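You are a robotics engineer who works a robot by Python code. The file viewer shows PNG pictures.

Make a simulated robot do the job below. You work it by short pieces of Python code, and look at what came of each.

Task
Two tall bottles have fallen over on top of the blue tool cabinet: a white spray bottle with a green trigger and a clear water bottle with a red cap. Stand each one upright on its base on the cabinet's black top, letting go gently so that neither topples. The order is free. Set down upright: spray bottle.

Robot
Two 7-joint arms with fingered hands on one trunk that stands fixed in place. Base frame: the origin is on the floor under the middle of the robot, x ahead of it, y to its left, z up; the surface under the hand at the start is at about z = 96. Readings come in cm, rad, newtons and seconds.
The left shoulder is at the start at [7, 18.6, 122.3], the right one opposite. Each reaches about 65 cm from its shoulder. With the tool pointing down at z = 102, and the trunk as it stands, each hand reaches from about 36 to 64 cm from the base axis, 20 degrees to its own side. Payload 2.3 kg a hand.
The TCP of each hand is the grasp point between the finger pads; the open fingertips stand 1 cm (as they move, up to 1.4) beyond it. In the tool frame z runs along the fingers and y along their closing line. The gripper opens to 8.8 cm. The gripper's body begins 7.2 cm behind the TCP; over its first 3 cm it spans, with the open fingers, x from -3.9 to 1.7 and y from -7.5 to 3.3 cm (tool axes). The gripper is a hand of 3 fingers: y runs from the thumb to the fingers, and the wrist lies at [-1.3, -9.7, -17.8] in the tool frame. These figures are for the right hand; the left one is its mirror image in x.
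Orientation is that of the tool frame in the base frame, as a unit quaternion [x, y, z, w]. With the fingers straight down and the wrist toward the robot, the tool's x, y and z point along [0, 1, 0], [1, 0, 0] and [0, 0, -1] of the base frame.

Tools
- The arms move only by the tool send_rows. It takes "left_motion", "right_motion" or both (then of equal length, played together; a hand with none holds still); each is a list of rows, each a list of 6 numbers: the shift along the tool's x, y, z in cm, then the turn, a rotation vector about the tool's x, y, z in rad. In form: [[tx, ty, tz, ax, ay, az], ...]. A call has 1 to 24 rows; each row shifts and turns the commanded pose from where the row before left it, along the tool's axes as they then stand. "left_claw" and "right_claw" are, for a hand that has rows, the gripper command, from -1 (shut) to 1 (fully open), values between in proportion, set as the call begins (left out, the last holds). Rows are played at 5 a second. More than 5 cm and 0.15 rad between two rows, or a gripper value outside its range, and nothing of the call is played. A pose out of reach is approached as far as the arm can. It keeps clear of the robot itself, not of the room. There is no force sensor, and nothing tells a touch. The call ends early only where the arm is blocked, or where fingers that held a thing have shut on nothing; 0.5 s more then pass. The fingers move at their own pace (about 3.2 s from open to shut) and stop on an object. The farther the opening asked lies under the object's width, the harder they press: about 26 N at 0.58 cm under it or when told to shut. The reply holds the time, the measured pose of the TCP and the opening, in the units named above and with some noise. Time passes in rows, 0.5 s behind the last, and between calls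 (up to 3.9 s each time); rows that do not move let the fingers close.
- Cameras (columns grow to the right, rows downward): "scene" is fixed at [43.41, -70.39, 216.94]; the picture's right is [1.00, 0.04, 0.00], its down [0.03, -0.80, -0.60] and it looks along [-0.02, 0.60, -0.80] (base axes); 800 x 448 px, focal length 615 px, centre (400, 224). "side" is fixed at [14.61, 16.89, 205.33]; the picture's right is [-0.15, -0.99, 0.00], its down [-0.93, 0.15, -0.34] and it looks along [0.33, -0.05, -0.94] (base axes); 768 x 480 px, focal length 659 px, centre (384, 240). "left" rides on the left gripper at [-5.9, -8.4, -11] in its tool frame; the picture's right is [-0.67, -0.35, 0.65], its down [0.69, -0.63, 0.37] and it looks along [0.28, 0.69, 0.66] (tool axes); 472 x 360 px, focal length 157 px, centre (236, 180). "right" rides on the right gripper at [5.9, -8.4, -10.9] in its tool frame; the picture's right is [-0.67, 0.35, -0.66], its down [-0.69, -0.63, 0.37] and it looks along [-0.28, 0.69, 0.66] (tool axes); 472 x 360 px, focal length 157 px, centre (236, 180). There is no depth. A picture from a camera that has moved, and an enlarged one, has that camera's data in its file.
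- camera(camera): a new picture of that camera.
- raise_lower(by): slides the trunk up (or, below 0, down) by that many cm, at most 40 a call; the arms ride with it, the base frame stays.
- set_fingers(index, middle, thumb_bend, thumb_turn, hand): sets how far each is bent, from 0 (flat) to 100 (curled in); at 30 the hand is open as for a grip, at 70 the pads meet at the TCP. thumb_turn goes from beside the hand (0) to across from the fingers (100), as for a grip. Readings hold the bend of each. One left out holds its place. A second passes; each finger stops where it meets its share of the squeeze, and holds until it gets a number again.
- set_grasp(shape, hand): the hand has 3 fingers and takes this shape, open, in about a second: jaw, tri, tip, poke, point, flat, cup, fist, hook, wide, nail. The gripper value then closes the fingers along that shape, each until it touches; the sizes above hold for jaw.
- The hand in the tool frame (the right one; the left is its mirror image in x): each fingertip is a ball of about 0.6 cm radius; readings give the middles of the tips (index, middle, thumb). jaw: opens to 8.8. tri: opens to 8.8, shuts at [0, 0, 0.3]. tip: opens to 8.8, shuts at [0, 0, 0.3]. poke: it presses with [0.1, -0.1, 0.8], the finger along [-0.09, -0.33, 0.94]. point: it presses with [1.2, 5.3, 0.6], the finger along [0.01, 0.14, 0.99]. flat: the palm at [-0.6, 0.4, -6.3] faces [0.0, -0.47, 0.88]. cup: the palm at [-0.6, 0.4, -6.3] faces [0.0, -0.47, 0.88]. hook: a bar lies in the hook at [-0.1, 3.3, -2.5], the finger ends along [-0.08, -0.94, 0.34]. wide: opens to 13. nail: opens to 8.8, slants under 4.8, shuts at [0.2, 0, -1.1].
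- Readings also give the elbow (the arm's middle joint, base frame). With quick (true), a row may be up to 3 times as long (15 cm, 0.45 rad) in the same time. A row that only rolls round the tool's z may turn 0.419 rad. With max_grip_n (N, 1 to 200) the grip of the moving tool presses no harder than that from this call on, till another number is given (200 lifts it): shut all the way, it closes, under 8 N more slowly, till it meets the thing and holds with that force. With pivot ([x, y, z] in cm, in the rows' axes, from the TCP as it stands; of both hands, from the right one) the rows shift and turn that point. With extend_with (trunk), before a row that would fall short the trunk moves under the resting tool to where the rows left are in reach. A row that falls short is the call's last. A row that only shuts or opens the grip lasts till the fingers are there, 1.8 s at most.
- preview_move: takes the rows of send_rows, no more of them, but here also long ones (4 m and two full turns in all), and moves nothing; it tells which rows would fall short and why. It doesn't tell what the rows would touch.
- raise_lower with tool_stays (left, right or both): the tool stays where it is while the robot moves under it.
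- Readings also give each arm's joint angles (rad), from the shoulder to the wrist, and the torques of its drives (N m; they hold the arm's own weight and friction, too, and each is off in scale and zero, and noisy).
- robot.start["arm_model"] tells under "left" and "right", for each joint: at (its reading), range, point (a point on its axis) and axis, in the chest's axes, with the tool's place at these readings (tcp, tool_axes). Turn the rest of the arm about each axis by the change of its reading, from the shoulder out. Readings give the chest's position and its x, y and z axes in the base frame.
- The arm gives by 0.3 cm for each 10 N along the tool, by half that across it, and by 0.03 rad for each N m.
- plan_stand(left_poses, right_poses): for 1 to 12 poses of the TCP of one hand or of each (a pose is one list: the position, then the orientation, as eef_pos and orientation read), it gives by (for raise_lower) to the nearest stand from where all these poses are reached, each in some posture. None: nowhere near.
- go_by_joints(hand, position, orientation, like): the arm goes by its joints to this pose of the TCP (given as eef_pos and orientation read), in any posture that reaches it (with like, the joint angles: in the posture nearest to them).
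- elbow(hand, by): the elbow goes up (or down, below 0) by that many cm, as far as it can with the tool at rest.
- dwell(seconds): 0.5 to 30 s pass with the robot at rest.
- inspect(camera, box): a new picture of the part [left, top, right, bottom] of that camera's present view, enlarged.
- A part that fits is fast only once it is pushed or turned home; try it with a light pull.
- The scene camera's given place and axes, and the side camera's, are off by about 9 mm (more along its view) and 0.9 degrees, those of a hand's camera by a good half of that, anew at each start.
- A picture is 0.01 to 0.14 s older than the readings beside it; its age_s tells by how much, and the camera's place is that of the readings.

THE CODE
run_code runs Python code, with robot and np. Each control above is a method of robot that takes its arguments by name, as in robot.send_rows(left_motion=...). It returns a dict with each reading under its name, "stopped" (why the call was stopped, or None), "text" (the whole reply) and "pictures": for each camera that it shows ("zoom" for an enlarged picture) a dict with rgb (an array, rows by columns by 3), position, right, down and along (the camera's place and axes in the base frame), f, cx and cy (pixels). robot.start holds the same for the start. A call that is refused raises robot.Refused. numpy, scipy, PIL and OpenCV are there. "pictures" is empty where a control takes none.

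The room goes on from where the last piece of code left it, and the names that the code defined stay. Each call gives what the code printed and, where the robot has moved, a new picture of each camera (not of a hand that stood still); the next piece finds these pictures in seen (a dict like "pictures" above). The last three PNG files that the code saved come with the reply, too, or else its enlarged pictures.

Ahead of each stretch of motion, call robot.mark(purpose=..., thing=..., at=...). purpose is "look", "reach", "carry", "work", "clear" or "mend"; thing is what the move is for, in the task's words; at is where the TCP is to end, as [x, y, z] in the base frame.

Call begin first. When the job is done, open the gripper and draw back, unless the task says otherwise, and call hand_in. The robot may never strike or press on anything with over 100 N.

Request:
begin()

```text
The code runs in /workdir/runs/start0.
t: 0.0
left_eef_pos: [31.59, 22.0, 125.64]
left_orientation: [0.707, 0.707, 0.0, 0.0]
left_finger_gap: 8.78
left_shape: jaw
left_bend: [30.0, 30.0, 30.0, 97.0]
left_fingertips: [[-0.54, 4.83, 0.16], [0.95, 5.07, 0.32], [-0.02, -4.99, 0.13]]
left_joint angles: [2.642, 1.168, 1.457, 2.098, 1.854, 1.724, -2.199]
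left_joint torques: [2.72, -2.67, 1.85, -1.53, -0.26, -0.24, 0.02]
left_elbow: [12.47, 38.91, 131.6]
right_eef_pos: [41.85, -11.83, 125.63]
right_orientation: [0.707, 0.707, -0.001, 0.001]
right_finger_gap: 8.76
right_shape: jaw
right_bend: [30.0, 30.0, 30.0, 97.0]
right_fingertips: [[0.53, 4.9, 0.24], [-0.88, 5.02, 0.27], [-0.06, -4.97, 0.07]]
right_joint angles: [2.585, 0.576, 1.143, 1.669, 1.861, 1.33, -2.15]
right_joint torques: [4.83, -0.4, 1.87, -1.67, -0.27, -0.21, 0.04]
right_elbow: [18.77, -29.32, 139.16]
trunk travel left (down, up): [-78.1, 5.9]
chest position: [0.58, 0.13, 122.42]
chest axes: [[1.0, 0.0, -0.0036], [0.0, 1.0, -0.001], [0.0036, 0.001, 1.0]]
at 0 s; pictures: scene, right, left, side
```

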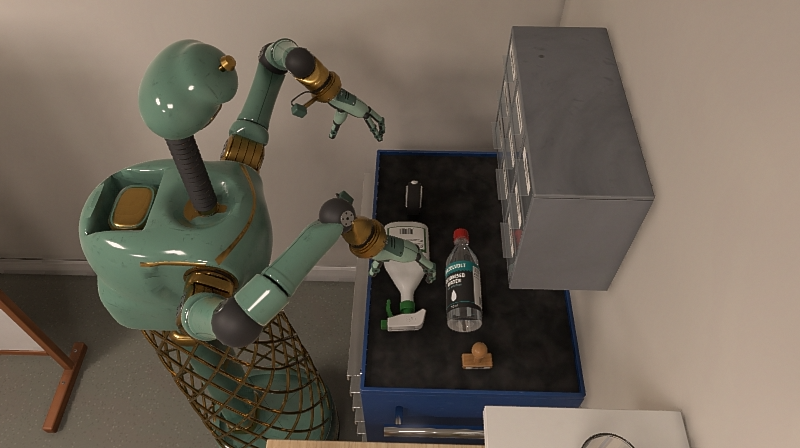

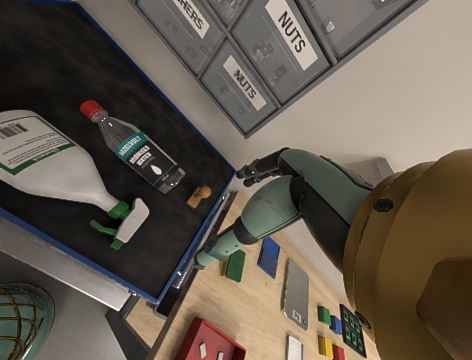

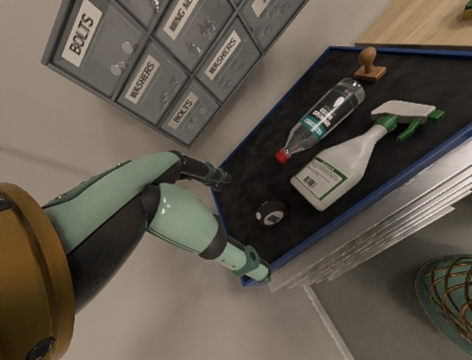

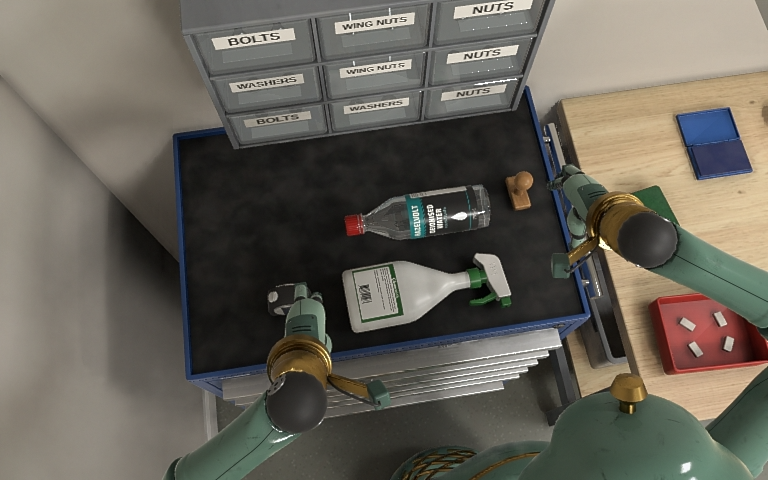

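```python
import numpy as np
from PIL import Image
S=robot.start
print(S.keys())
for k,p in S['pictures'].items():
    print(k,{a:b for a,b in p.items() if a!='rgb'},p['rgb'].shape)
print(S['arm_model'])
z1=robot.inspect(camera='side',box=[320,150,560,350])
z2=robot.inspect(camera='scene',box=[350,160,560,390])
for n,z in (('z1',z1),('z2',z2)):
    p=z['pictures']['zoom']
    print({a:b for a,b in p.items() if a!='rgb'},p['rgb'].shape)
    Image.fromarray(p['rgb']).save(n+'.png')
```

```text
dict_keys(['stopped', 'text', 't', 'left_eef_pos', 'left_orientation', 'left_finger_gap', 'left_shape', 'left_bend', 'left_fingertips', 'left_joint angles', 'left_joint torques', 'left_elbow', 'right_eef_pos', 'right_orientation', 'right_finger_gap', 'right_shape', 'right_bend', 'right_fingertips', 'right_joint angles', 'right_joint torques', 'right_elbow', 'trunk travel left (down, up)', 'chest position', 'chest axes', 'pictures', 'arm_model'])
scene {'position': array([ 43.41, -70.39, 216.94]), 'right': array([0.9993, 0.0378, 0.    ]), 'down': array([ 0.0302, -0.7993, -0.6002]), 'along': array([-0.0227,  0.5998, -0.7998]), 'f': 615.4, 'cx': 400.0, 'cy': 224.0, 'age_s': 0.057} (448, 800, 3)
right {'position': array([ 33.5 ,  -6.07, 136.5 ]), 'right': array([ 0.3493, -0.6691,  0.656 ]), 'down': array([-0.6302, -0.6858, -0.364 ]), 'along': array([ 0.6935, -0.2863, -0.6612]), 'f': 156.6, 'cx': 236.0, 'cy': 180.0, 'age_s': 0.047} (360, 472, 3)
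left {'position': array([ 23.19,  16.25, 136.64]), 'right': array([-0.3481, -0.67  , -0.6557]), 'down': array([-0.6299,  0.6852, -0.3658]), 'along': array([ 0.6944,  0.2857, -0.6605]), 'f': 156.6, 'cx': 236.0, 'cy': 180.0, 'age_s': 0.053} (360, 472, 3)
side {'position': array([ 14.61,  16.89, 205.33]), 'right': array([-0.1548, -0.9879,  0.    ]), 'down': array([-0.9296,  0.1457, -0.3384]), 'along': array([ 0.3344, -0.0524, -0.941 ]), 'f': 659.4, 'cx': 384.0, 'cy': 240.0, 'age_s': 0.093} (480, 768, 3)
{'left': {'at': [2.64225, 1.1671, 1.45683, 2.09754, 1.85319, 1.72508, -2.19859], 'range': [[-1.15192, 2.96706], [-0.40143, 2.56563], [-2.56563, 2.56563], [0.03491, 2.51327], [-2.86234, 2.86234], [-2.00713, 2.00713], [-3.00197, 3.00197]], 'point': [[6.56, 13.1, 0.01], [6.56, 18.48, 0.01], [7.84, 24.79, 2.39], [12.07, 38.61, 9.66], [15.55, 34.58, 14.42], [20.84, 23.09, 21.22], [24.18, 23.09, 16.85]], 'axis': [[0.0, -1.0, -0.001], [-0.8796, -0.0005, 0.4757], [-0.1868, -0.9193, -0.3464], [0.8242, 0.0452, -0.5646], [-0.3683, 0.8001, -0.4736], [0.6429, 0.5871, 0.4919], [-0.607, -0.0011, 0.7947]], 'slides': [False, False, False, False, False, False, False], 'tcp': [30.64, 21.84, 3.5], 'tool_axes': [[-0.0004, 1.0, 0.0011], [1.0, 0.0004, 0.0065], [0.0065, 0.0011, -1.0]]}, 'right': {'at': [2.58448, 0.57631, 1.14319, 1.66923, 1.86087, 1.32994, -2.15007], 'range': [[-1.15192, 2.96706], [-0.40143, 2.56563], [-2.56563, 2.56563], [0.03491, 2.51327], [-2.86234, 2.86234], [-2.00713, 2.00713], [-3.00197, 3.00197]], 'point': [[6.56, -13.34, -0.02], [6.56, -18.71, -0.02], [9.59, -22.46, 4.87], [18.06, -29.44, 16.76], [23.04, -25.02, 19.34], [31.18, -13.35, 21.26], [34.52, -13.35, 16.88]], 'axis': [[0.0, -1.0, -0.001], [0.8507, 0.0005, -0.5257], [0.4408, -0.5456, 0.7128], [-0.6554, 0.347, 0.6709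], [0.5671, 0.8127, 0.1336], [-0.6655, 0.5477, -0.507], [0.6065, 0.001, -0.7951]], 'slides': [False, False, False, False, False, False, False], 'tcp': [40.98, -12.06, 3.53], 'tool_axes': [[-0.0002, 1.0, 0.001], [1.0, 0.0002, 0.0059], [0.0059, 0.001, -1.0]]}}
{'position': array([ 14.61,  16.89, 205.33]), 'right': array([-0.1548, -0.9879,  0.    ]), 'down': array([-0.9296,  0.1457, -0.3384]), 'along': array([ 0.3344, -0.0524, -0.941 ]), 'f': 1582.5, 'cx': 249.6, 'cy': 216.0, 'age_s': 0.093} (480, 768, 3)
{'position': array([ 43.41, -70.39, 216.94]), 'right': array([0.9993, 0.0378, 0.    ]), 'down': array([ 0.0302, -0.7993, -0.6002]), 'along': array([-0.0227,  0.5998, -0.7998]), 'f': 1198.8, 'cx': 292.9, 'cy': 124.7, 'age_s': 0.057} (448, 800, 3)
at 0 s; pictures: z1.png, z2.png
```

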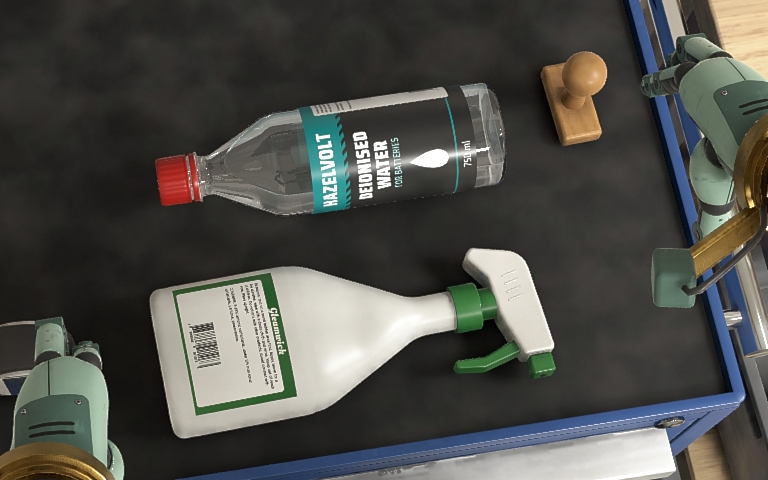

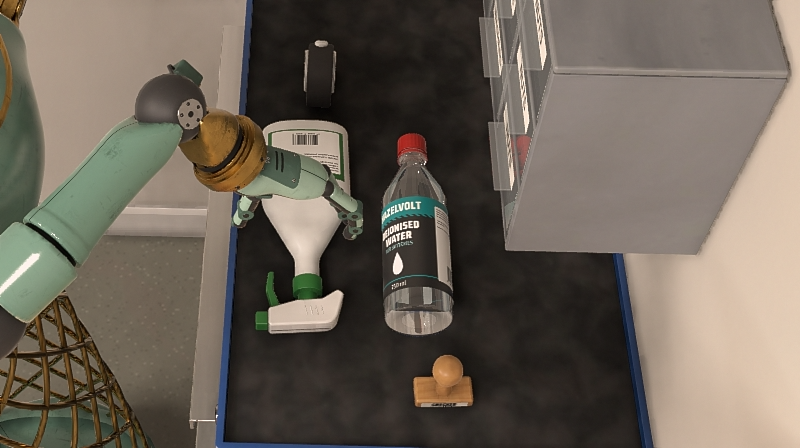

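```python
def ray(p,u,v):
    d=np.array(p['along'])+np.array(p['right'])*(u-p['cx'])/p['f']+np.array(p['down'])*(v-p['cy'])/p['f']
    return np.array(p['position'],float),d/np.linalg.norm(d)
def onz(p,u,v,z):
    o,d=ray(p,u,v); return o+d*(z-o[2])/d[2]
def tri(*obs):
    A=np.zeros((3,3));b=np.zeros(3);R=[]
    for p,u,v in obs:
        o,d=ray(p,u,v);M=np.eye(3)-np.outer(d,d);A+=M;b+=M@o;R.append((o,M))
    x=np.linalg.solve(A,b)
    return x,[float(np.linalg.norm(M@(x-o))) for o,M in R]
def proj(p,X):
    d=np.array(X,float)-p['position']
    z=d@p['along']
    return np.array([p['cx']+p['f']*(d@p['right'])/z,p['cy']+p['f']*(d@p['down'])/z])
np.set_printoptions(precision=2,suppress=True,linewidth=160)
Z1=z1['pictures']['zoom'];Z2=z2['pictures']['zoom']
P0=S['pictures']
print('cap top',tri((Z1,158,183),(Z2,412,137)))
print('nozzle',tri((Z1,543,376),(Z2,256,321)))
print('trigger tip',tri((Z1,456,368),(Z2,271,273)))
print('collar',tri((Z1,466,307),(Z2,307,284)))
print('stamp ball',tri((Z1,584,73),(Z2,448,370)))
print('corner near right',tri((P0['side'],589,317),(P0['scene'],361,391)))
print('corner near left',tri((P0['side'],187,379),(P0['scene'],377,151)))
print('corner far right',tri((P0['side'],527,87),(P0['scene'],585,395)))
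print('drawer box low right',tri((P0['side'],516,110),(P0['scene'],509,288)))
for u,v in [(234,148),(174,135),(187,379),(589,317),(516,110)]:
    print(u,v,onz(P0['side'],u,v,96))
a=robot.inspect(camera='right',box=[0,80,220,260])['pictures']['zoom']
b=robot.inspect(camera='left',box=[240,30,460,240])['pictures']['zoom']
c=robot.inspect(camera='scene',box=[370,210,500,345])['pictures']['zoom']
ZR,ZL,Z3=a,b,c
for n,p in (('a',a),('b',b),('c',c)): Image.fromarray(p['rgb']).save(n+'.png'); print(p['rgb'].shape)
```

```text
cap top (array([55.18, 16.88, 99.29]), [0.6069804921788219, 0.606980492178812])
nozzle (array([37.5 , -7.78, 97.2 ]), [0.6054830732847607, 0.6054830732847579])
trigger tip (array([38.9 , -1.82, 97.59]), [0.623703428167405, 0.6237034281673988])
collar (array([43.04, -3.31, 98.01]), [0.6159626798124299, 0.615962679812418])
stamp ball (array([ 58.15, -14.69, 101.07]), [0.6211222895139468, 0.6211222895139379])
corner near right (array([ 34.09, -21.9 ,  94.8 ]), [0.5875930002004099, 0.5875930002004044])
corner near left (array([33.71, 46.22, 95.06]), [1.0776268815092978, 1.0776268815092813])
corner far right (array([ 79.73, -21.38,  95.75]), [0.4634009190278513, 0.46340091902782554])
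drawer box low right (array([ 61.85, -10.72, 119.24]), [0.6426326671263564, 0.6426326671263723])
234 148 [75.69 35.48 96.  ]
174 135 [80.14 46.35 96.  ]
187 379 [34.56 46.42 96.  ]
589 317 [ 34.43 -21.3   96.  ]
516 110 [ 75.47 -17.98  96.  ]
(360, 472, 3)
(360, 472, 3)
(448, 800, 3)
at 0 s; pictures: a.png, b.png, c.png
```

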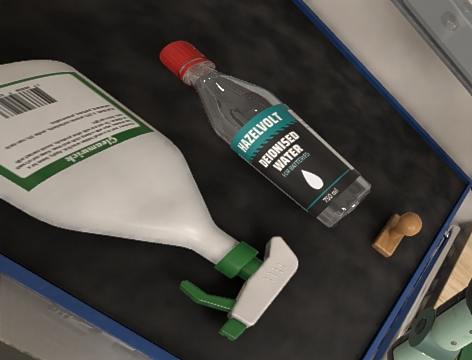

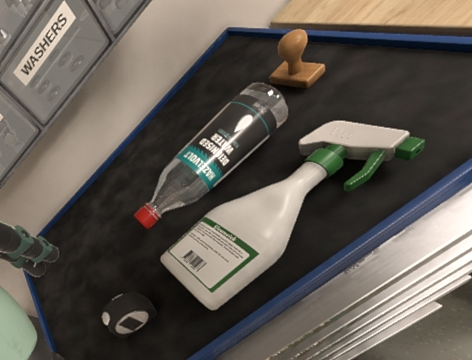

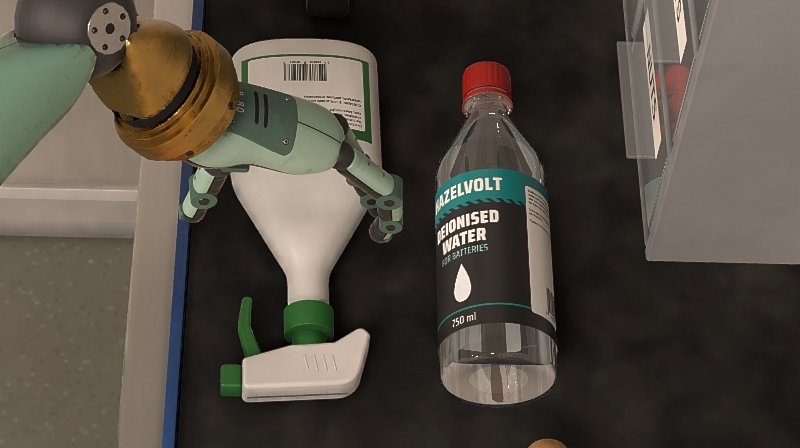

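```python
def zoom(cam,box,name=None):
    p=robot.inspect(camera=cam,box=box)['pictures']['zoom']
    if name: Image.fromarray(p['rgb']).save(name+'.png')
    return p
Z4=zoom('side',[335,165,505,271],'a')
Z5=zoom('side',[330,235,522,355],'b')
Z6=zoom('side',[240,260,368,340],'c')
```

```text
at 0 s; pictures: a.png, b.png, c.png
```

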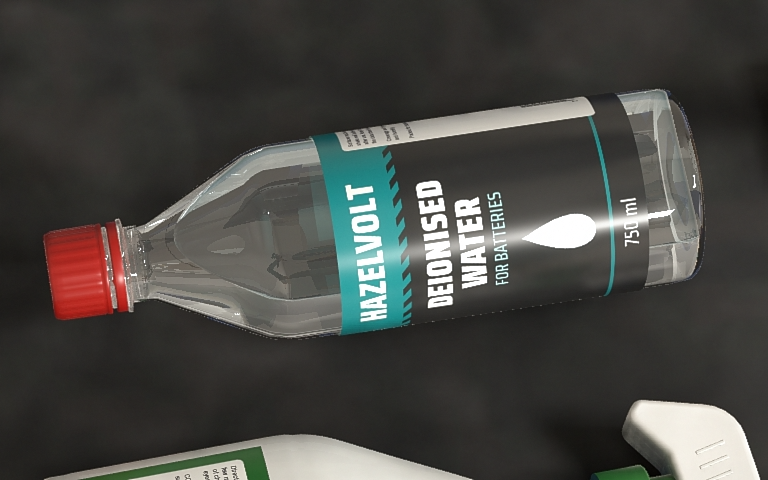

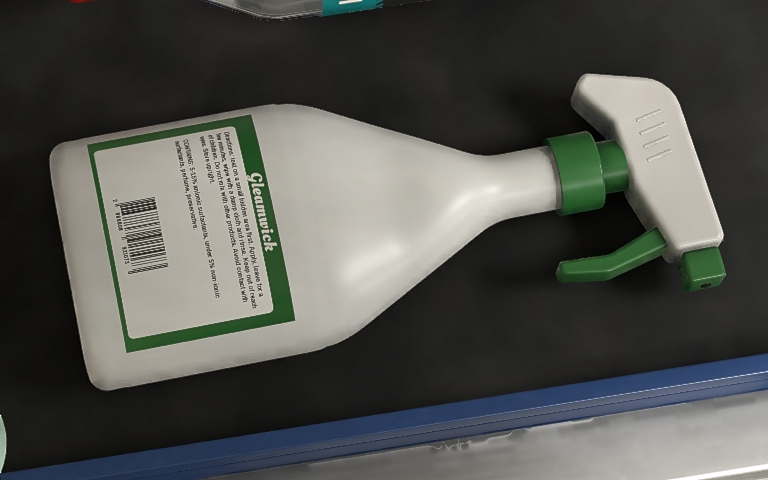

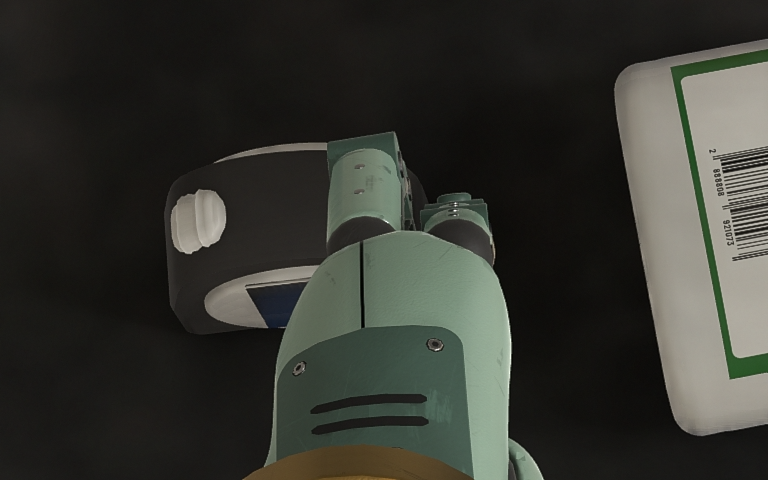

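```python
from scipy.spatial.transform import Rotation as Rot
from PIL import ImageDraw
def pose(r,h):
    return np.array(r[h+'_eef_pos'],float),Rot.from_quat(r[h+'_orientation'])
def tips(r,h):
    p,R=pose(r,h); return p+R.apply(np.array(r[h+'_fingertips']))
def draw(p,pts,name,col='red',r=3,scale=1):
    im=Image.fromarray(p['rgb']).convert('RGB')
    if scale!=1: im=im.resize((im.width*scale,im.height*scale),Image.LANCZOS)
    d=ImageDraw.Draw(im)
    for X in pts:
        u,v=proj(p,X)*scale; d.ellipse([u-r,v-r,u+r,v+r],outline=col)
    im.save(name+'.png')
T=np.vstack([tips(S,'left'),tips(S,'right')]);print(T)
Z7=zoom('scene',[290,80,424,155]);draw(Z7,T,'a')
Z8=zoom('scene',[335,220,469,295]);draw(Z8,T,'b')
Z9=zoom('side',[500,155,660,255]);draw(Z9,T,'c')
for p in (Z7,Z8,Z9,Z6): print([proj(p,X) for X in T])
```

```text
[[ 36.42  21.46 125.48]
 [ 36.66  22.95 125.32]
 [ 26.6   21.98 125.51]
 [ 46.75 -11.3  125.39]
 [ 46.87 -12.71 125.36]
 [ 36.88 -11.89 125.56]]
[array([556.17, 323.76]), array([565.37, 297.09]), array([277.44, 305.08]), array([ 845.21, 1124.4 ]), array([ 848.93, 1165.51]), array([ 510.37, 1127.43])]
[array([ 287.57, -512.04]), array([ 296.77, -538.71]), array([   8.84, -530.72]), array([576.61, 288.6 ]), array([580.33, 329.71]), array([241.77, 291.63])]
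[array([-860.66,  693.44]), array([-918.11,  694.76]), array([-833.14, 1074.58]), array([271.1 , 157.09]), array([319.46, 146.35]), array([384.4 , 487.06])]
[array([484.17, 236.81]), array([412.36, 238.46]), array([518.58, 713.23]), array([1898.88, -433.64]), array([1959.33, -447.07]), array([2040.51,  -21.18])]
at 0 s; pictures: a.png, b.png, c.png
```

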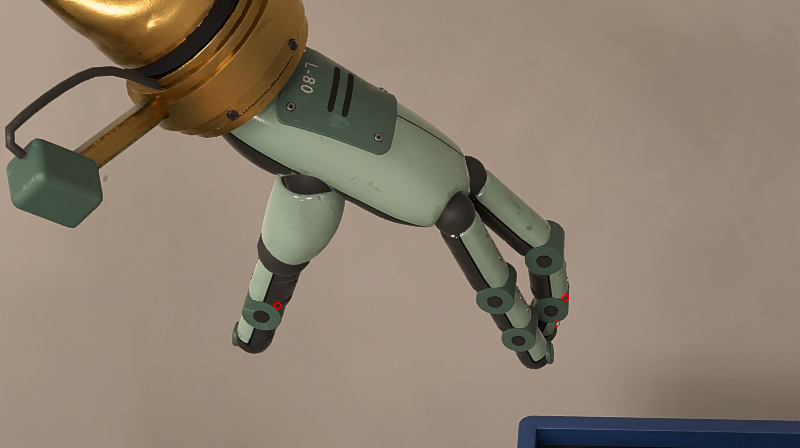

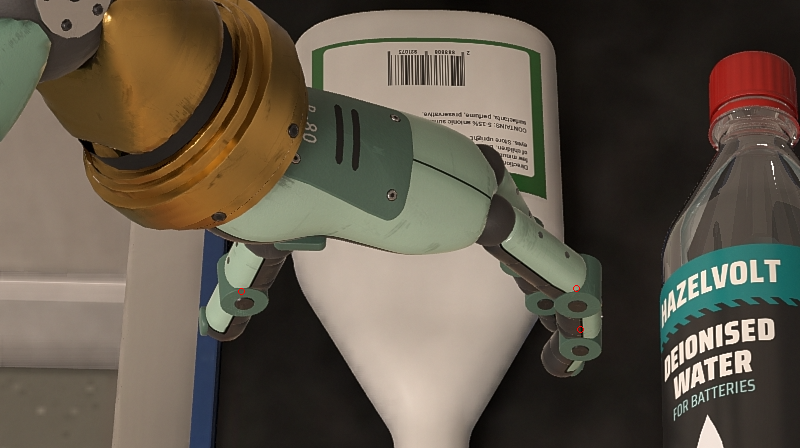

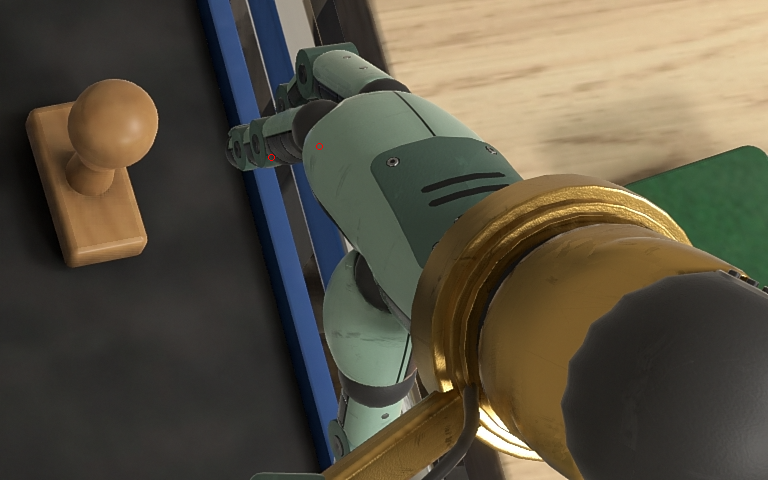

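```python
def up(p,name,s=2):
    im=Image.fromarray(p['rgb']);im.resize((im.width*s,im.height*s),Image.LANCZOS).save(name+'.png')
ZR2=zoom('right',[0,90,131,190]);up(ZR2,'a')
ZR3=zoom('right',[80,150,224,260]);up(ZR3,'b')
ZL2=zoom('left',[250,130,381,230]);up(ZL2,'c')
```

```text
at 0 s; pictures: a.png, b.png, c.png
```

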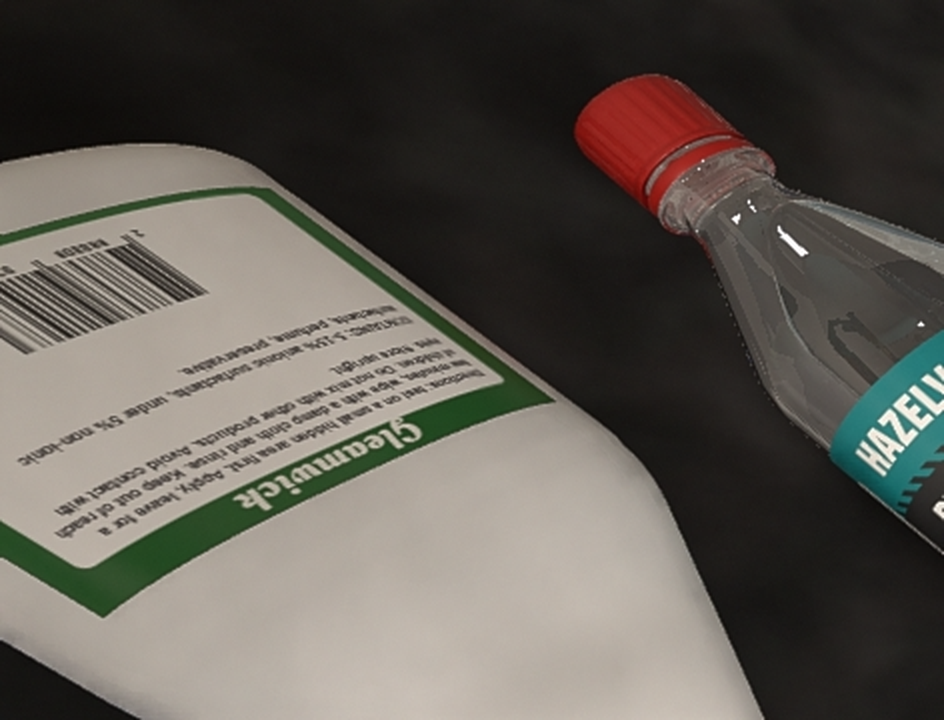

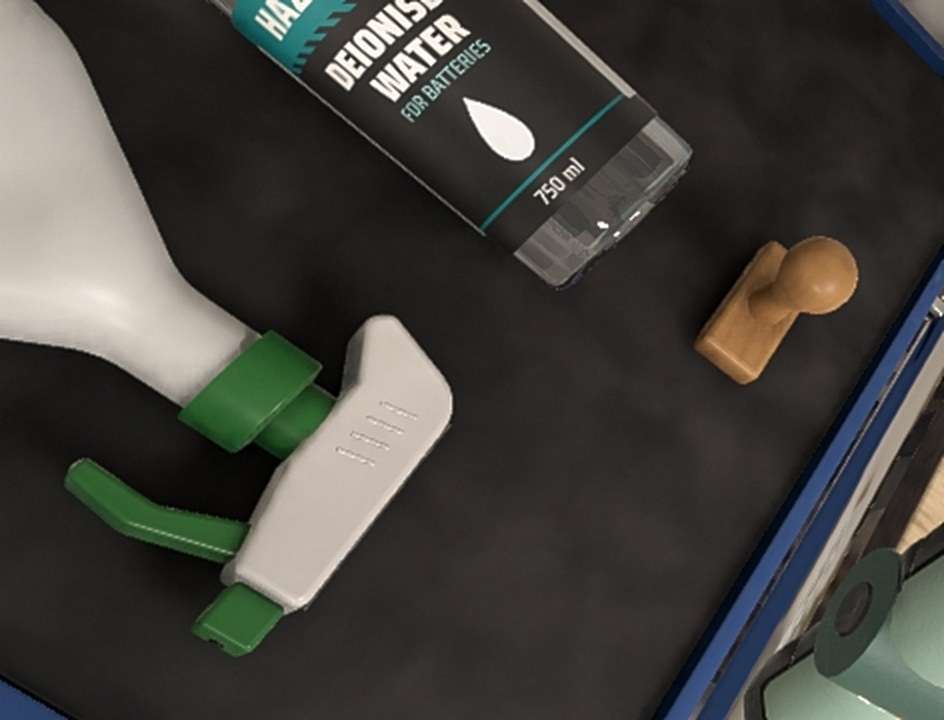

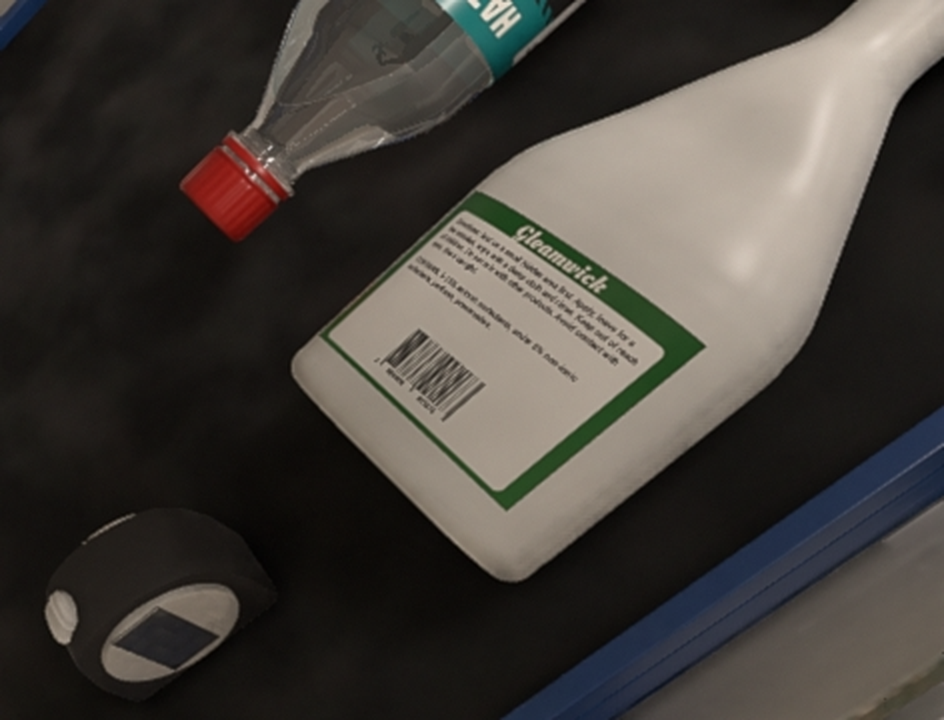

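```python
ZL3=zoom('left',[320,40,451,140]);up(ZL3,'a')
Z10=zoom('scene',[350,285,555,400],'b')
Z11=zoom('scene',[360,110,610,250],'c')
```

```text
at 0 s; pictures: a.png, b.png, c.png
```

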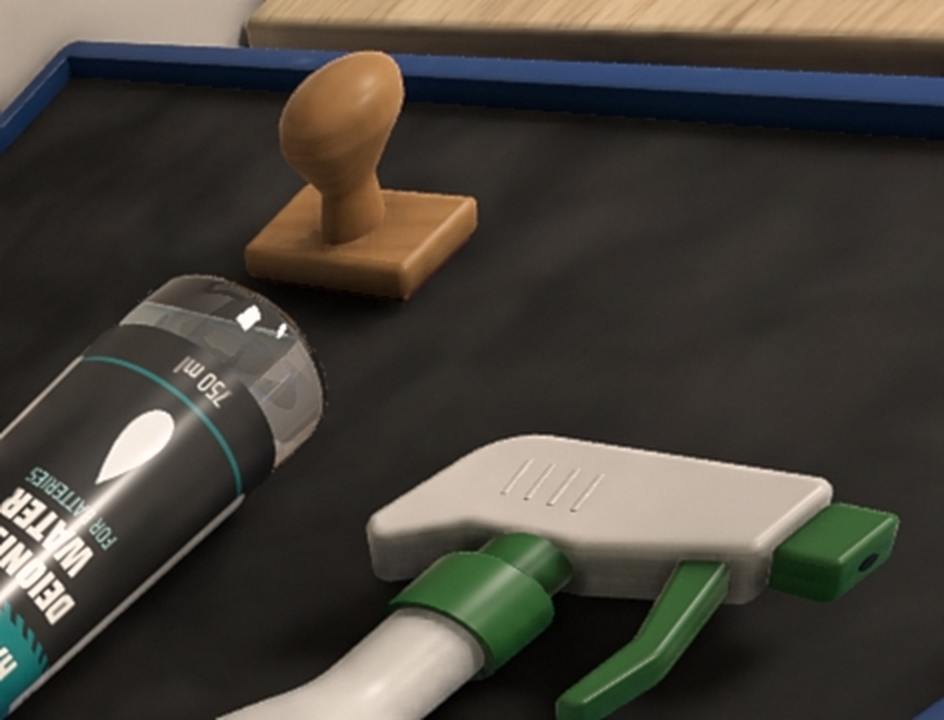

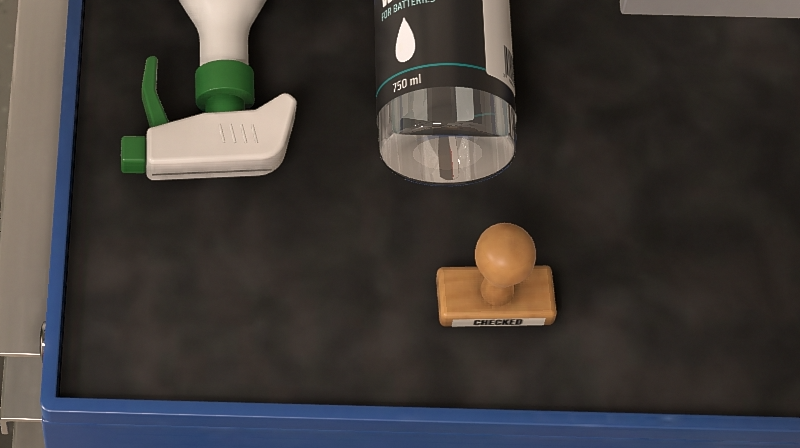

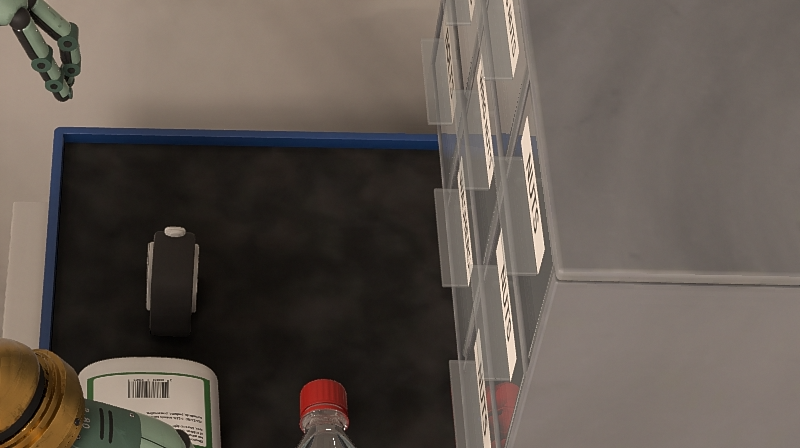

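```python
from scipy.optimize import least_squares
def H(p,u,v): return (p,u/2,v/2)
cams={'side':[Z1,Z4,Z5,Z6,Z9,P0['side']],'scene':[Z2,Z3,Z7,Z8,Z10,Z11,P0['scene']],'right':[ZR,ZR2,ZR3,P0['right']],'left':[ZL,ZL2,ZL3,P0['left']]}
for k,l in cams.items():
    for p in l: p['cam']=k
LM={
'A':[(Z5,87,144),H(ZR2,270,188),H(ZL2,320,333),(Z8,540,55)],
'B':[(Z5,126,352),H(ZL2,507,511),(Z8,313,52)],
'C':[(Z5,251,114),H(ZR2,556,401),H(ZL2,477,191),(Z8,546,197)],
'D':[(Z5,295,321),H(ZR2,104,617),H(ZL2,706,346)],
'bc1':[(Z5,156,198),H(ZR2,208,292),H(ZL2,417,328),(Z8,465,86)],
'bc2':[(Z5,168,267),H(ZR2,24,353),H(ZL2,486,383),(Z8,388,85)],
'drop':[(Z4,522,240),H(ZR3,467,97),H(ZL3,103,483),(Z10,404,17)],
'ball':[(Z9,113,123),(Z10,505,253),H(ZR3,818,274)],
'trig':[(Z5,559,270),(Z10,151,59),H(ZR3,75,472),H(ZL3,565,705)],
'rib4':[(Z5,655,158),(Z10,223,133),H(ZR3,355,457),H(ZL3,587,493)],
'rib1':[(Z5,647,115),(Z10,254,133),H(ZR3,398,410),H(ZL3,517,477)],
'stampfoot':[(Z9,70,267),H(ZR3,697,350),H(ZL3,406,299)],
'cornerNL':[(P0['side'],187,379),(Z11,55,128),(P0['left'],243,285)],
'cornerFR':[(P0['side'],527,87),(P0['scene'],585,395),H(ZL3,72,42)],
}
KN=[(Z7,532,354,T[0]),(Z7,255,338,T[2]),(Z8,558,361,T[4]),(Z8,222,325,T[5]),(Z9,245,150,T[3])]
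names=['side','scene','right','left']
def corr(p,e):
    B=np.array([p['right'],p['down'],p['along']]).T
    B2=B@Rot.from_rotvec(e[3:]).as_matrix()
    q=dict(p);q['position']=p['position']+B@e[:3];q['right'],q['down'],q['along']=B2.T
    return q
sig={'side':[.7,.7,1.2,.012,.012,.012],'scene':[.7,.7,1.2,.012,.012,.012],'right':[.35,.35,.5,.006,.006,.006],'left':[.35,.35,.5,.006,.006,.006]}
def solve():
    keys=list(LM)
    x0=np.concatenate([np.zeros(24)]+[tri(*LM[k])[0] for k in keys])
    def res(x):
        E={n:x[6*i:6*i+6] for i,n in enumerate(names)}
        r=[E[n]/sig[n] for n in names]
        for j,k in enumerate(keys):
            X=x[24+3*j:27+3*j]
            for p,u,v in LM[k]:
                q=corr(p,E[p['cam']]);d=(X-q['position'])@q['along']
                s=np.hypot(1.0,0.05*q['f']/d)
                r.append((proj(q,X)-[u,v])/s)
        for p,u,v,X in KN:
            q=corr(p,E[p['cam']]);d=(X-q['position'])@q['along']
            r.append((proj(q,X)-[u,v])/(0.15*q['f']/d))
        return np.concatenate(r)
    s=least_squares(res,x0,loss='soft_l1')
    return {n:s.x[6*i:6*i+6] for i,n in enumerate(names)},{k:s.x[24+3*j:27+3*j] for j,k in enumerate(keys)},s
E,X,s=solve()
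for n in names: print(n,E[n][:3],np.degrees(E[n][3:]))
for k in X: print(k,X[k])
print(s.fun)
def C(p): return corr(p,E[p['cam']])
```

```text
side [ 0.18 -0.04 -0.67] [-0.14  0.15  0.12]
scene [ 0.29 -0.28 -0.05] [0.33 0.17 0.7 ]
right [ 0.1  -0.06 -0.65] [ 0.19  0.07 -0.15]
left [ 0.17 -0.36  0.26] [-0.08 -0.2  -0.47]
A [ 46.84  16.81 100.71]
B [ 37.84  16.51 100.96]
C [ 47.05   9.88 100.76]
D [ 38.08   9.55 100.94]
bc1 [ 43.87  14.41 101.75]
bc2 [ 40.87  14.31 101.87]
drop [ 52.82  -0.92 102.85]
ball [ 57.78 -14.72 102.35]
trig [38.81 -1.81 99.32]
rib4 [42.84 -6.72 99.88]
rib1 [44.65 -6.68 99.87]
stampfoot [ 54.98 -13.73  96.  ]
cornerNL [33.94 45.84 97.12]
cornerFR [ 79.16 -21.58  96.97]
[ 0.26 -0.05 -0.56 -0.21  0.22  0.18  0.42 -0.39 -0.04  0.47  0.24  1.02  0.29 -0.17 -1.31  0.55  0.21 -0.43  0.5  -1.03  0.51 -0.22 -0.57 -1.37  0.19  0.45
  0.18  0.13  0.07  0.12  0.36 -0.51 -0.13  0.15 -0.28 -0.33 -0.23  0.2  -0.36  0.51 -0.08 -0.26 -0.35 -1.02 -0.14  0.63 -0.38 -0.44 -0.16  0.44  0.11 -0.15
 -1.07 -0.47 -0.11  0.    1.16 -0.41 -0.17  0.09 -0.07 -0.39 -0.07 -0.    0.11  0.12 -0.14  0.09  0.2  -0.07 -0.78  0.47 -2.   -0.5  -0.18  0.37 -0.32  0.83
  0.41 -0.13  1.62  0.19  0.57 -0.08  0.36 -0.22  0.   -1.14  0.73  0.83  1.29 -1.1  -1.32 -0.11 -0.04 -0.06 -0.38  0.81 -0.15  0.57  0.11 -0.1   0.43  0.19
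 -0.2  -0.14 -0.09 -0.28 -0.15 -0.35  0.58  0.14  0.51  0.31  0.65 -0.35  0.78  0.94  0.33  0.06 -0.24  0.18 -0.25  0.02 -0.22  0.13 -0.62  0.27  1.13 -0.63
  0.55 -0.22  0.77  0.14]
at 0 s; pictures: none, as the robot has not moved
```

```python
q=C(Z5)
print('spray outline z=98.9')
for n,(u,v) in dict(base_far=(52,150),base_near=(93,385),basemid=(69,270),far1=(90,138),near1=(130,386),sh_far=(290,104),sh_near=(335,345),neck_far0=(485,156),neck_near0=(500,222),neck_far1=(545,146),neck_near1=(555,209),col_far0=(548,138),col_near0=(560,215),col_far1=(588,131),col_near1=(602,207),head_tail=(580,76),head_top1=(680,95),head_top2=(724,238),trigtip=(558,263)).items():
    print(n,onz(q,u,v,98.9))
q=C(Z4)
print('water z=99.7')
for n,(u,v) in dict(cap_far=(44,232),cap_near=(56,319),sh_far=(262,145),sh_near=(275,339),lab_far=(315,135),lab_near=(341,335),lab2_far=(614,93),lab2_near=(643,289),b_far=(668,91),b_near=(697,280),neck_far=(140,225),neck_near=(150,298)).items():
    print(n,onz(q,u,v,99.7))
# cylinder fit by tangent rays
obs=[(Z4,315,135),(Z4,341,335),(Z4,614,93),(Z4,643,289),(Z10,376,95),(Z10,516,97),(Z3,436,195),(Z3,549,200),H(ZR3,513,254),H(ZR3,656,112),H(ZR3,240,30),H(ZR2,831,455),H(ZL3,275,470),H(ZL3,118,325),H(ZL2,497,80)]
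def res(x):
    a=np.array([x[0],0,x[1]]);t=np.array([x[2],1,0]);t/=np.linalg.norm(t)
    r=[]
    for p,u,v in obs:
        o,d=ray(C(p),u,v);n=np.cross(d,t);n/=np.linalg.norm(n);r.append(abs((a-o)@n)-x[3])
    return r
s=least_squares(res,[54.5,99.7,0,3.7]);print(np.round(s.x,4).tolist(),s.fun)
obs=[(Z5,568,134),(Z5,581,212),(Z10,195,85),(Z10,254,85),H(ZR3,205,433),H(ZR3,297,348),H(ZL3,420,572),H(ZL3,525,643)]
def res2(x):
    return res([x[0],x[1],-0.025,x[2]])
s=least_squares(res2,[43,98.9,1.7]);print('collar',s.x,s.fun)
obs=[(Z5,525,150),(Z5,535,213),(Z10,200,50),(Z10,249,50),H(ZR3,160,392),H(ZR3,232,318),H(ZL3,370,635),H(ZL3,465,682)]
s=least_squares(res2,[43,98.9,1.4]);print('neck',s.x,s.fun)
sd,sc=C(P0['side']),C(P0['scene'])
print('unit low right',tri((sd,516,110),(sc,509,288),(C(P0['right']),245,138)))
print('unit low left',tri((sd,234,148),(C(P0['left']),188,147)))
print('unit top right',onz(sc,530,196,146), 'top left',tri((sc,512,27),(C(P0['left']),43,62)))
print('tape button',tri((C(Z6),197,220),(C(Z11),175,231),(C(ZL2),30,309)))
print('tape base', onz(C(ZL2),138,297,96),onz(C(Z11),150,335,96),onz(C(Z11),191,337,96),onz(C(Z6),186,333,96))
```

```text
spray outline z=98.9
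base_far [47.41 18.31 98.9 ]
base_near [37.17 18.03 98.9 ]
basemid [42.13 18.33 98.9 ]
far1 [47.69 16.65 98.9 ]
near1 [36.89 16.54 98.9 ]
sh_far [47.85  8.02 98.9 ]
sh_near [37.25  7.93 98.9 ]
neck_far0 [44.27  0.25 98.9 ]
neck_near0 [41.34  0.18 98.9 ]
neck_far1 [44.31 -2.35 98.9 ]
neck_near1 [41.53 -2.21 98.9 ]
col_far0 [44.63 -2.54 98.9 ]
col_near0 [41.24 -2.37 98.9 ]
col_far1 [44.67 -4.28 98.9 ]
col_near1 [41.3  -4.18 98.9 ]
head_tail [47.14 -4.45 98.9 ]
head_top1 [45.63 -8.49 98.9 ]
head_top2 [39.18 -8.95 98.9 ]
trigtip [39.22 -1.87 98.9 ]
water z=99.7
cap_far [57.2  16.61 99.7 ]
cap_near [53.61 16.65 99.7 ]
sh_far [59.47  7.76 99.7 ]
sh_near [51.51  8.57 99.7 ]
lab_far [59.56  5.66 99.7 ]
lab_near [51.28  6.08 99.7 ]
lab2_far [59.49 -6.17 99.7 ]
lab2_near [51.3  -5.61 99.7 ]
b_far [59.25 -8.27 99.7 ]
b_near [51.34 -7.72 99.7 ]
neck_far [56.91 12.93 99.7 ]
neck_near [53.89 13.   99.7 ]
[55.3209, 99.7304, 0.0023, 3.813] [ 0.07  0.03  0.03 -0.02  0.09  0.01  0.03  0.   -0.09 -0.01  0.02 -0.06 -0.04 -0.11  0.04]
collar [42.88 98.87  1.65] [ 0.01  0.02  0.01  0.01 -0.04 -0.04  0.02  0.01]
neck [42.9  98.63  1.35] [ 0.   -0.02  0.04  0.04 -0.02 -0.05  0.   -0.  ]
unit low right (array([ 61.73, -10.67, 120.08]), [0.2106374534176854, 0.1430969578741563, 0.2727785297981036])
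unit low left (array([ 61.77,  30.7 , 120.86]), [0.2669420473058805, 0.2669420473058766])
unit top right [ 61.29 -10.48 146.  ] top left (array([ 61.9 ,  30.6 , 146.76]), [0.033349145961386176, 0.033349145961420926])
tape button (array([ 44.1 ,  30.13, 102.22]), [0.08162406878460844, 0.025628842819857684, 0.10263858377510439])
tape base [42.61 24.64 96.  ] [42.3  24.72 96.  ] [45.5  24.59 96.  ] [42.67 31.49 96.  ]
at 0 s; pictures: none, as the robot has not moved
```

```python
def ony(p,u,v,y):
    o,d=ray(p,u,v); return o+d*(y-o[1])/d[1]
pL,RL=pose(S,'left');pR,RR=pose(S,'right')
def tl(X): return RL.inv().apply(X-pL)
def tr(X): return RR.inv().apply(X-pR)
# mirror the left hand's rays into the right tool frame and triangulate
def rayT(p,u,v,h):
    o,d=ray(C(p),u,v)
    if h=='L': o=tl(o)*[-1,1,1];d=RL.inv().apply(d)*[-1,1,1]
    else: o=tr(o);d=RR.inv().apply(d)
    return o,d
q=C(Z7)
for n,(u,v,y) in dict(th_tip=(255,338,22),th_ip=(262,316,21.3),th_mcp=(283,257,22),th_base=(308,183,22),th_in1=(293,295,22),th_in2=(308,262,22),th_in3=(335,235,22),th_in4=(344,205,22),ix_dip=(518,341,20.6),ix_pip=(494,301,20.4),ix_mcp=(456,215,21.2),palm=(390,220,22)).items():
    print(n,tl(ony(q,u,v,y)))
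a=zoom('right',[180,130,380,285]);up(a,'a')
b=zoom('left',[110,140,310,295]);up(b,'b')
```

```text
th_tip [ 0.   -4.9   0.08]
th_ip [-0.7  -4.42 -1.68]
th_mcp [ 0.   -3.57 -3.81]
th_base [ 0.   -2.44 -7.21]
th_in1 [ 0.   -3.38 -2.03]
th_in2 [ 0.   -2.73 -3.6 ]
th_in3 [ 0.   -1.71 -4.87]
th_in4 [ 0.   -1.3  -6.24]
ix_dip [-1.4   4.47 -1.36]
ix_pip [-1.6   3.73 -3.44]
ix_mcp [-0.8   2.54 -6.61]
palm [ 0.    0.21 -5.59]
at 0 s; pictures: a.png, b.png
```

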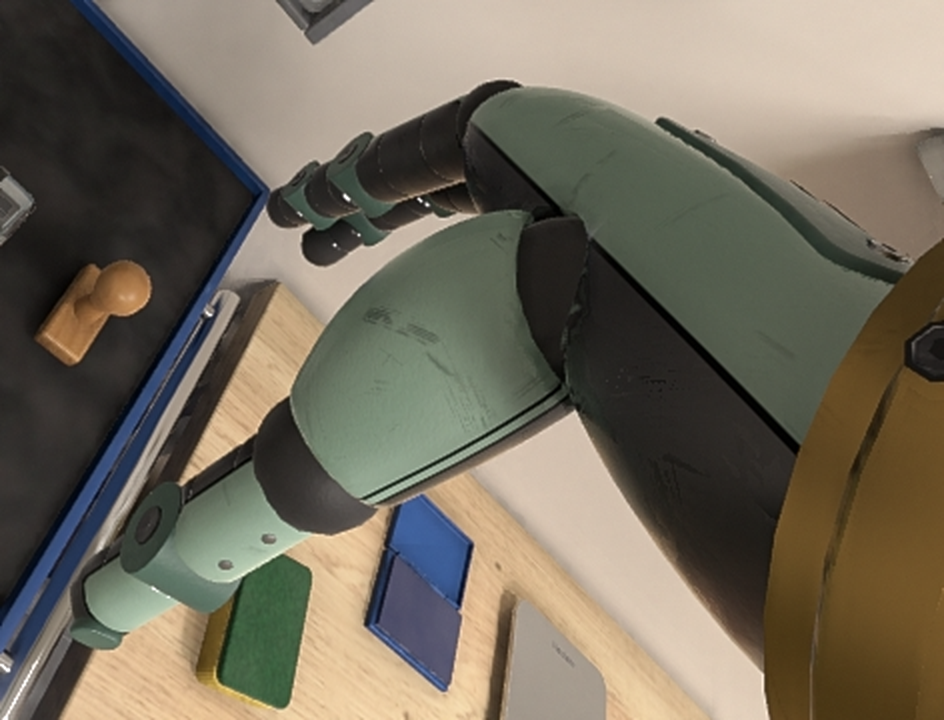

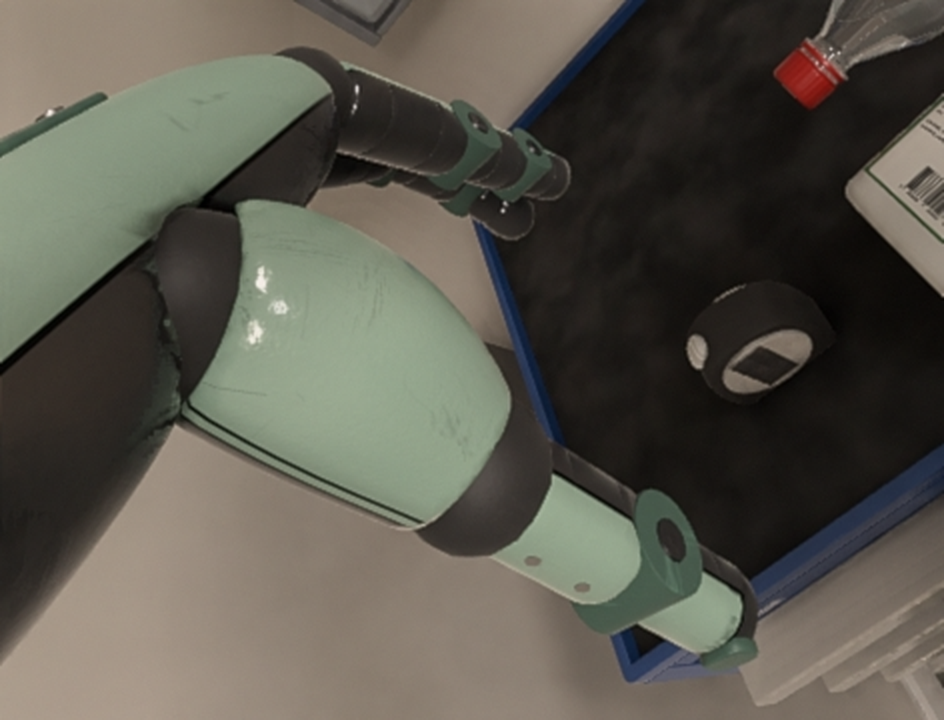

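```python
DOWN=Rot.from_matrix(np.array([[0,1,0],[1,0,0],[0,0,-1]]).T)
def rx(deg): return Rot.from_rotvec([np.radians(deg),0,0])
def ry(deg): return Rot.from_rotvec([0,np.radians(deg),0])
def rz(deg): return Rot.from_rotvec([0,0,np.radians(deg)])
cmd={'left':pose(S,'left'),'right':pose(S,'right')}
def rows_for(start,poses):
    p,R=start;out=[]
    for q,Q in poses:
        q=np.array(q,float)
        out.append([float(v) for v in np.r_[R.inv().apply(q-p),(R.inv()*Q).as_rotvec()]]);p,R=q,Q
    return out
def slerp(A,B,t): return A*Rot.from_rotvec((A.inv()*B).as_rotvec()*t)
def bez(P,t):
    P=[np.array(p,float) for p in P]
    while len(P)>1: P=[a*(1-t)+b*t for a,b in zip(P,P[1:])]
    return P[0]
def ease(t): return t*t*(3-2*t)
last=S
def go(h,poses,**kw):
    global last
    r=robot.send_rows(**{h+'_motion':rows_for(cmd[h],poses)},**kw)
    cmd[h]=(np.array(poses[-1][0],float),poses[-1][1]);last=r
    p,R=pose(r,h)
    print('t',r['t'],'stopped',r['stopped'],'pos',p,'err',p-cmd[h][0],'rot err deg',np.degrees((R*cmd[h][1].inv()).as_rotvec()))
    for k in ('finger_gap','bend','fingertips','joint angles','joint torques','elbow'): print(' ',k,r[h+'_'+k])
    return r
GW=np.array([55.33,3.2,99.7])
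pw=[([55.33,3.2,107],DOWN),(GW,DOWN)]+[([55.33-1.5*a/90,3.2-3*a/90,99.7+10*np.sin(np.radians(a))],rx(a)*DOWN) for a in range(10,91,10)]+[([53.8,0.2,107.5],rx(90)*DOWN),([53.8,-6,107.5],rx(90)*DOWN),([48,-17,116],rx(90)*DOWN)]
r=robot.preview_move(right_motion=rows_for(cmd['right'],pw));print(r['text']);print(r.keys())
GS=np.array([42.87,-1.0,98.8])
ps=[([42.87,-1,107],DOWN),(GS,DOWN)]+[(np.array([42.87,18.3-5*a/90,96])+rx(-a).apply([0,-19.3,2.8]),rx(-a)*DOWN) for a in range(10,91,10)]
ps+=[(ps[-1][0]+[0,6,0],ps[-1][1]),(ps[-1][0]+[-3,13,3],ps[-1][1])]
print([p for p,_ in ps])
r=robot.preview_move(left_motion=rows_for(cmd['left'],ps));print(r['text'])
```

```text
right hand would fall short: row 13 (row 13: joint 3, 7 at its end (1 is at the shoulder); short by 5.2 cm and 0.017 rad; another posture of the arm reaches the last pose; with extend_with the robot looks for a place from which the rows are in reach)
right fingertips at the last pose, as now bent (base frame): [[52.7, -16.9, 116.5], [52.8, -16.8, 115.1], [42.8, -17.0, 116.0]]
dict_keys(['stopped', 'text', 'right hand would fall short', 'right fingertips at the last pose, as now bent (base frame)', 'pictures'])
[[42.87, -1, 107], array([42.87, -1.  , 98.8 ]), array([ 42.87,  -0.78, 102.11]), array([ 42.87,   0.01, 105.23]), array([ 42.87,   1.32, 108.07]), array([ 42.87,   3.09, 110.55]), array([ 42.87,   5.26, 112.58]), array([ 42.87,   7.74, 114.11]), array([ 42.87,  10.44, 115.09]), array([ 42.87,  13.26, 115.49]), array([ 42.87,  16.1 , 115.3 ]), array([ 42.87,  22.1 , 115.3 ]), array([ 39.87,  29.1 , 118.3 ])]
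left hand would fall short: row 11, 12, 13 (row 11: joint 3, 7 at its end (1 is at the shoulder); short by 1.2 cm and 0.07 rad; another posture of the arm reaches the last pose; with extend_with the robot looks for a place from which the rows are in reach)
left fingertips at the last pose, as now bent (base frame): [[44.6, 28.9, 118.8], [44.7, 28.8, 117.4], [34.7, 29.0, 118.3]]
at 0 s; pictures: scene, side
```

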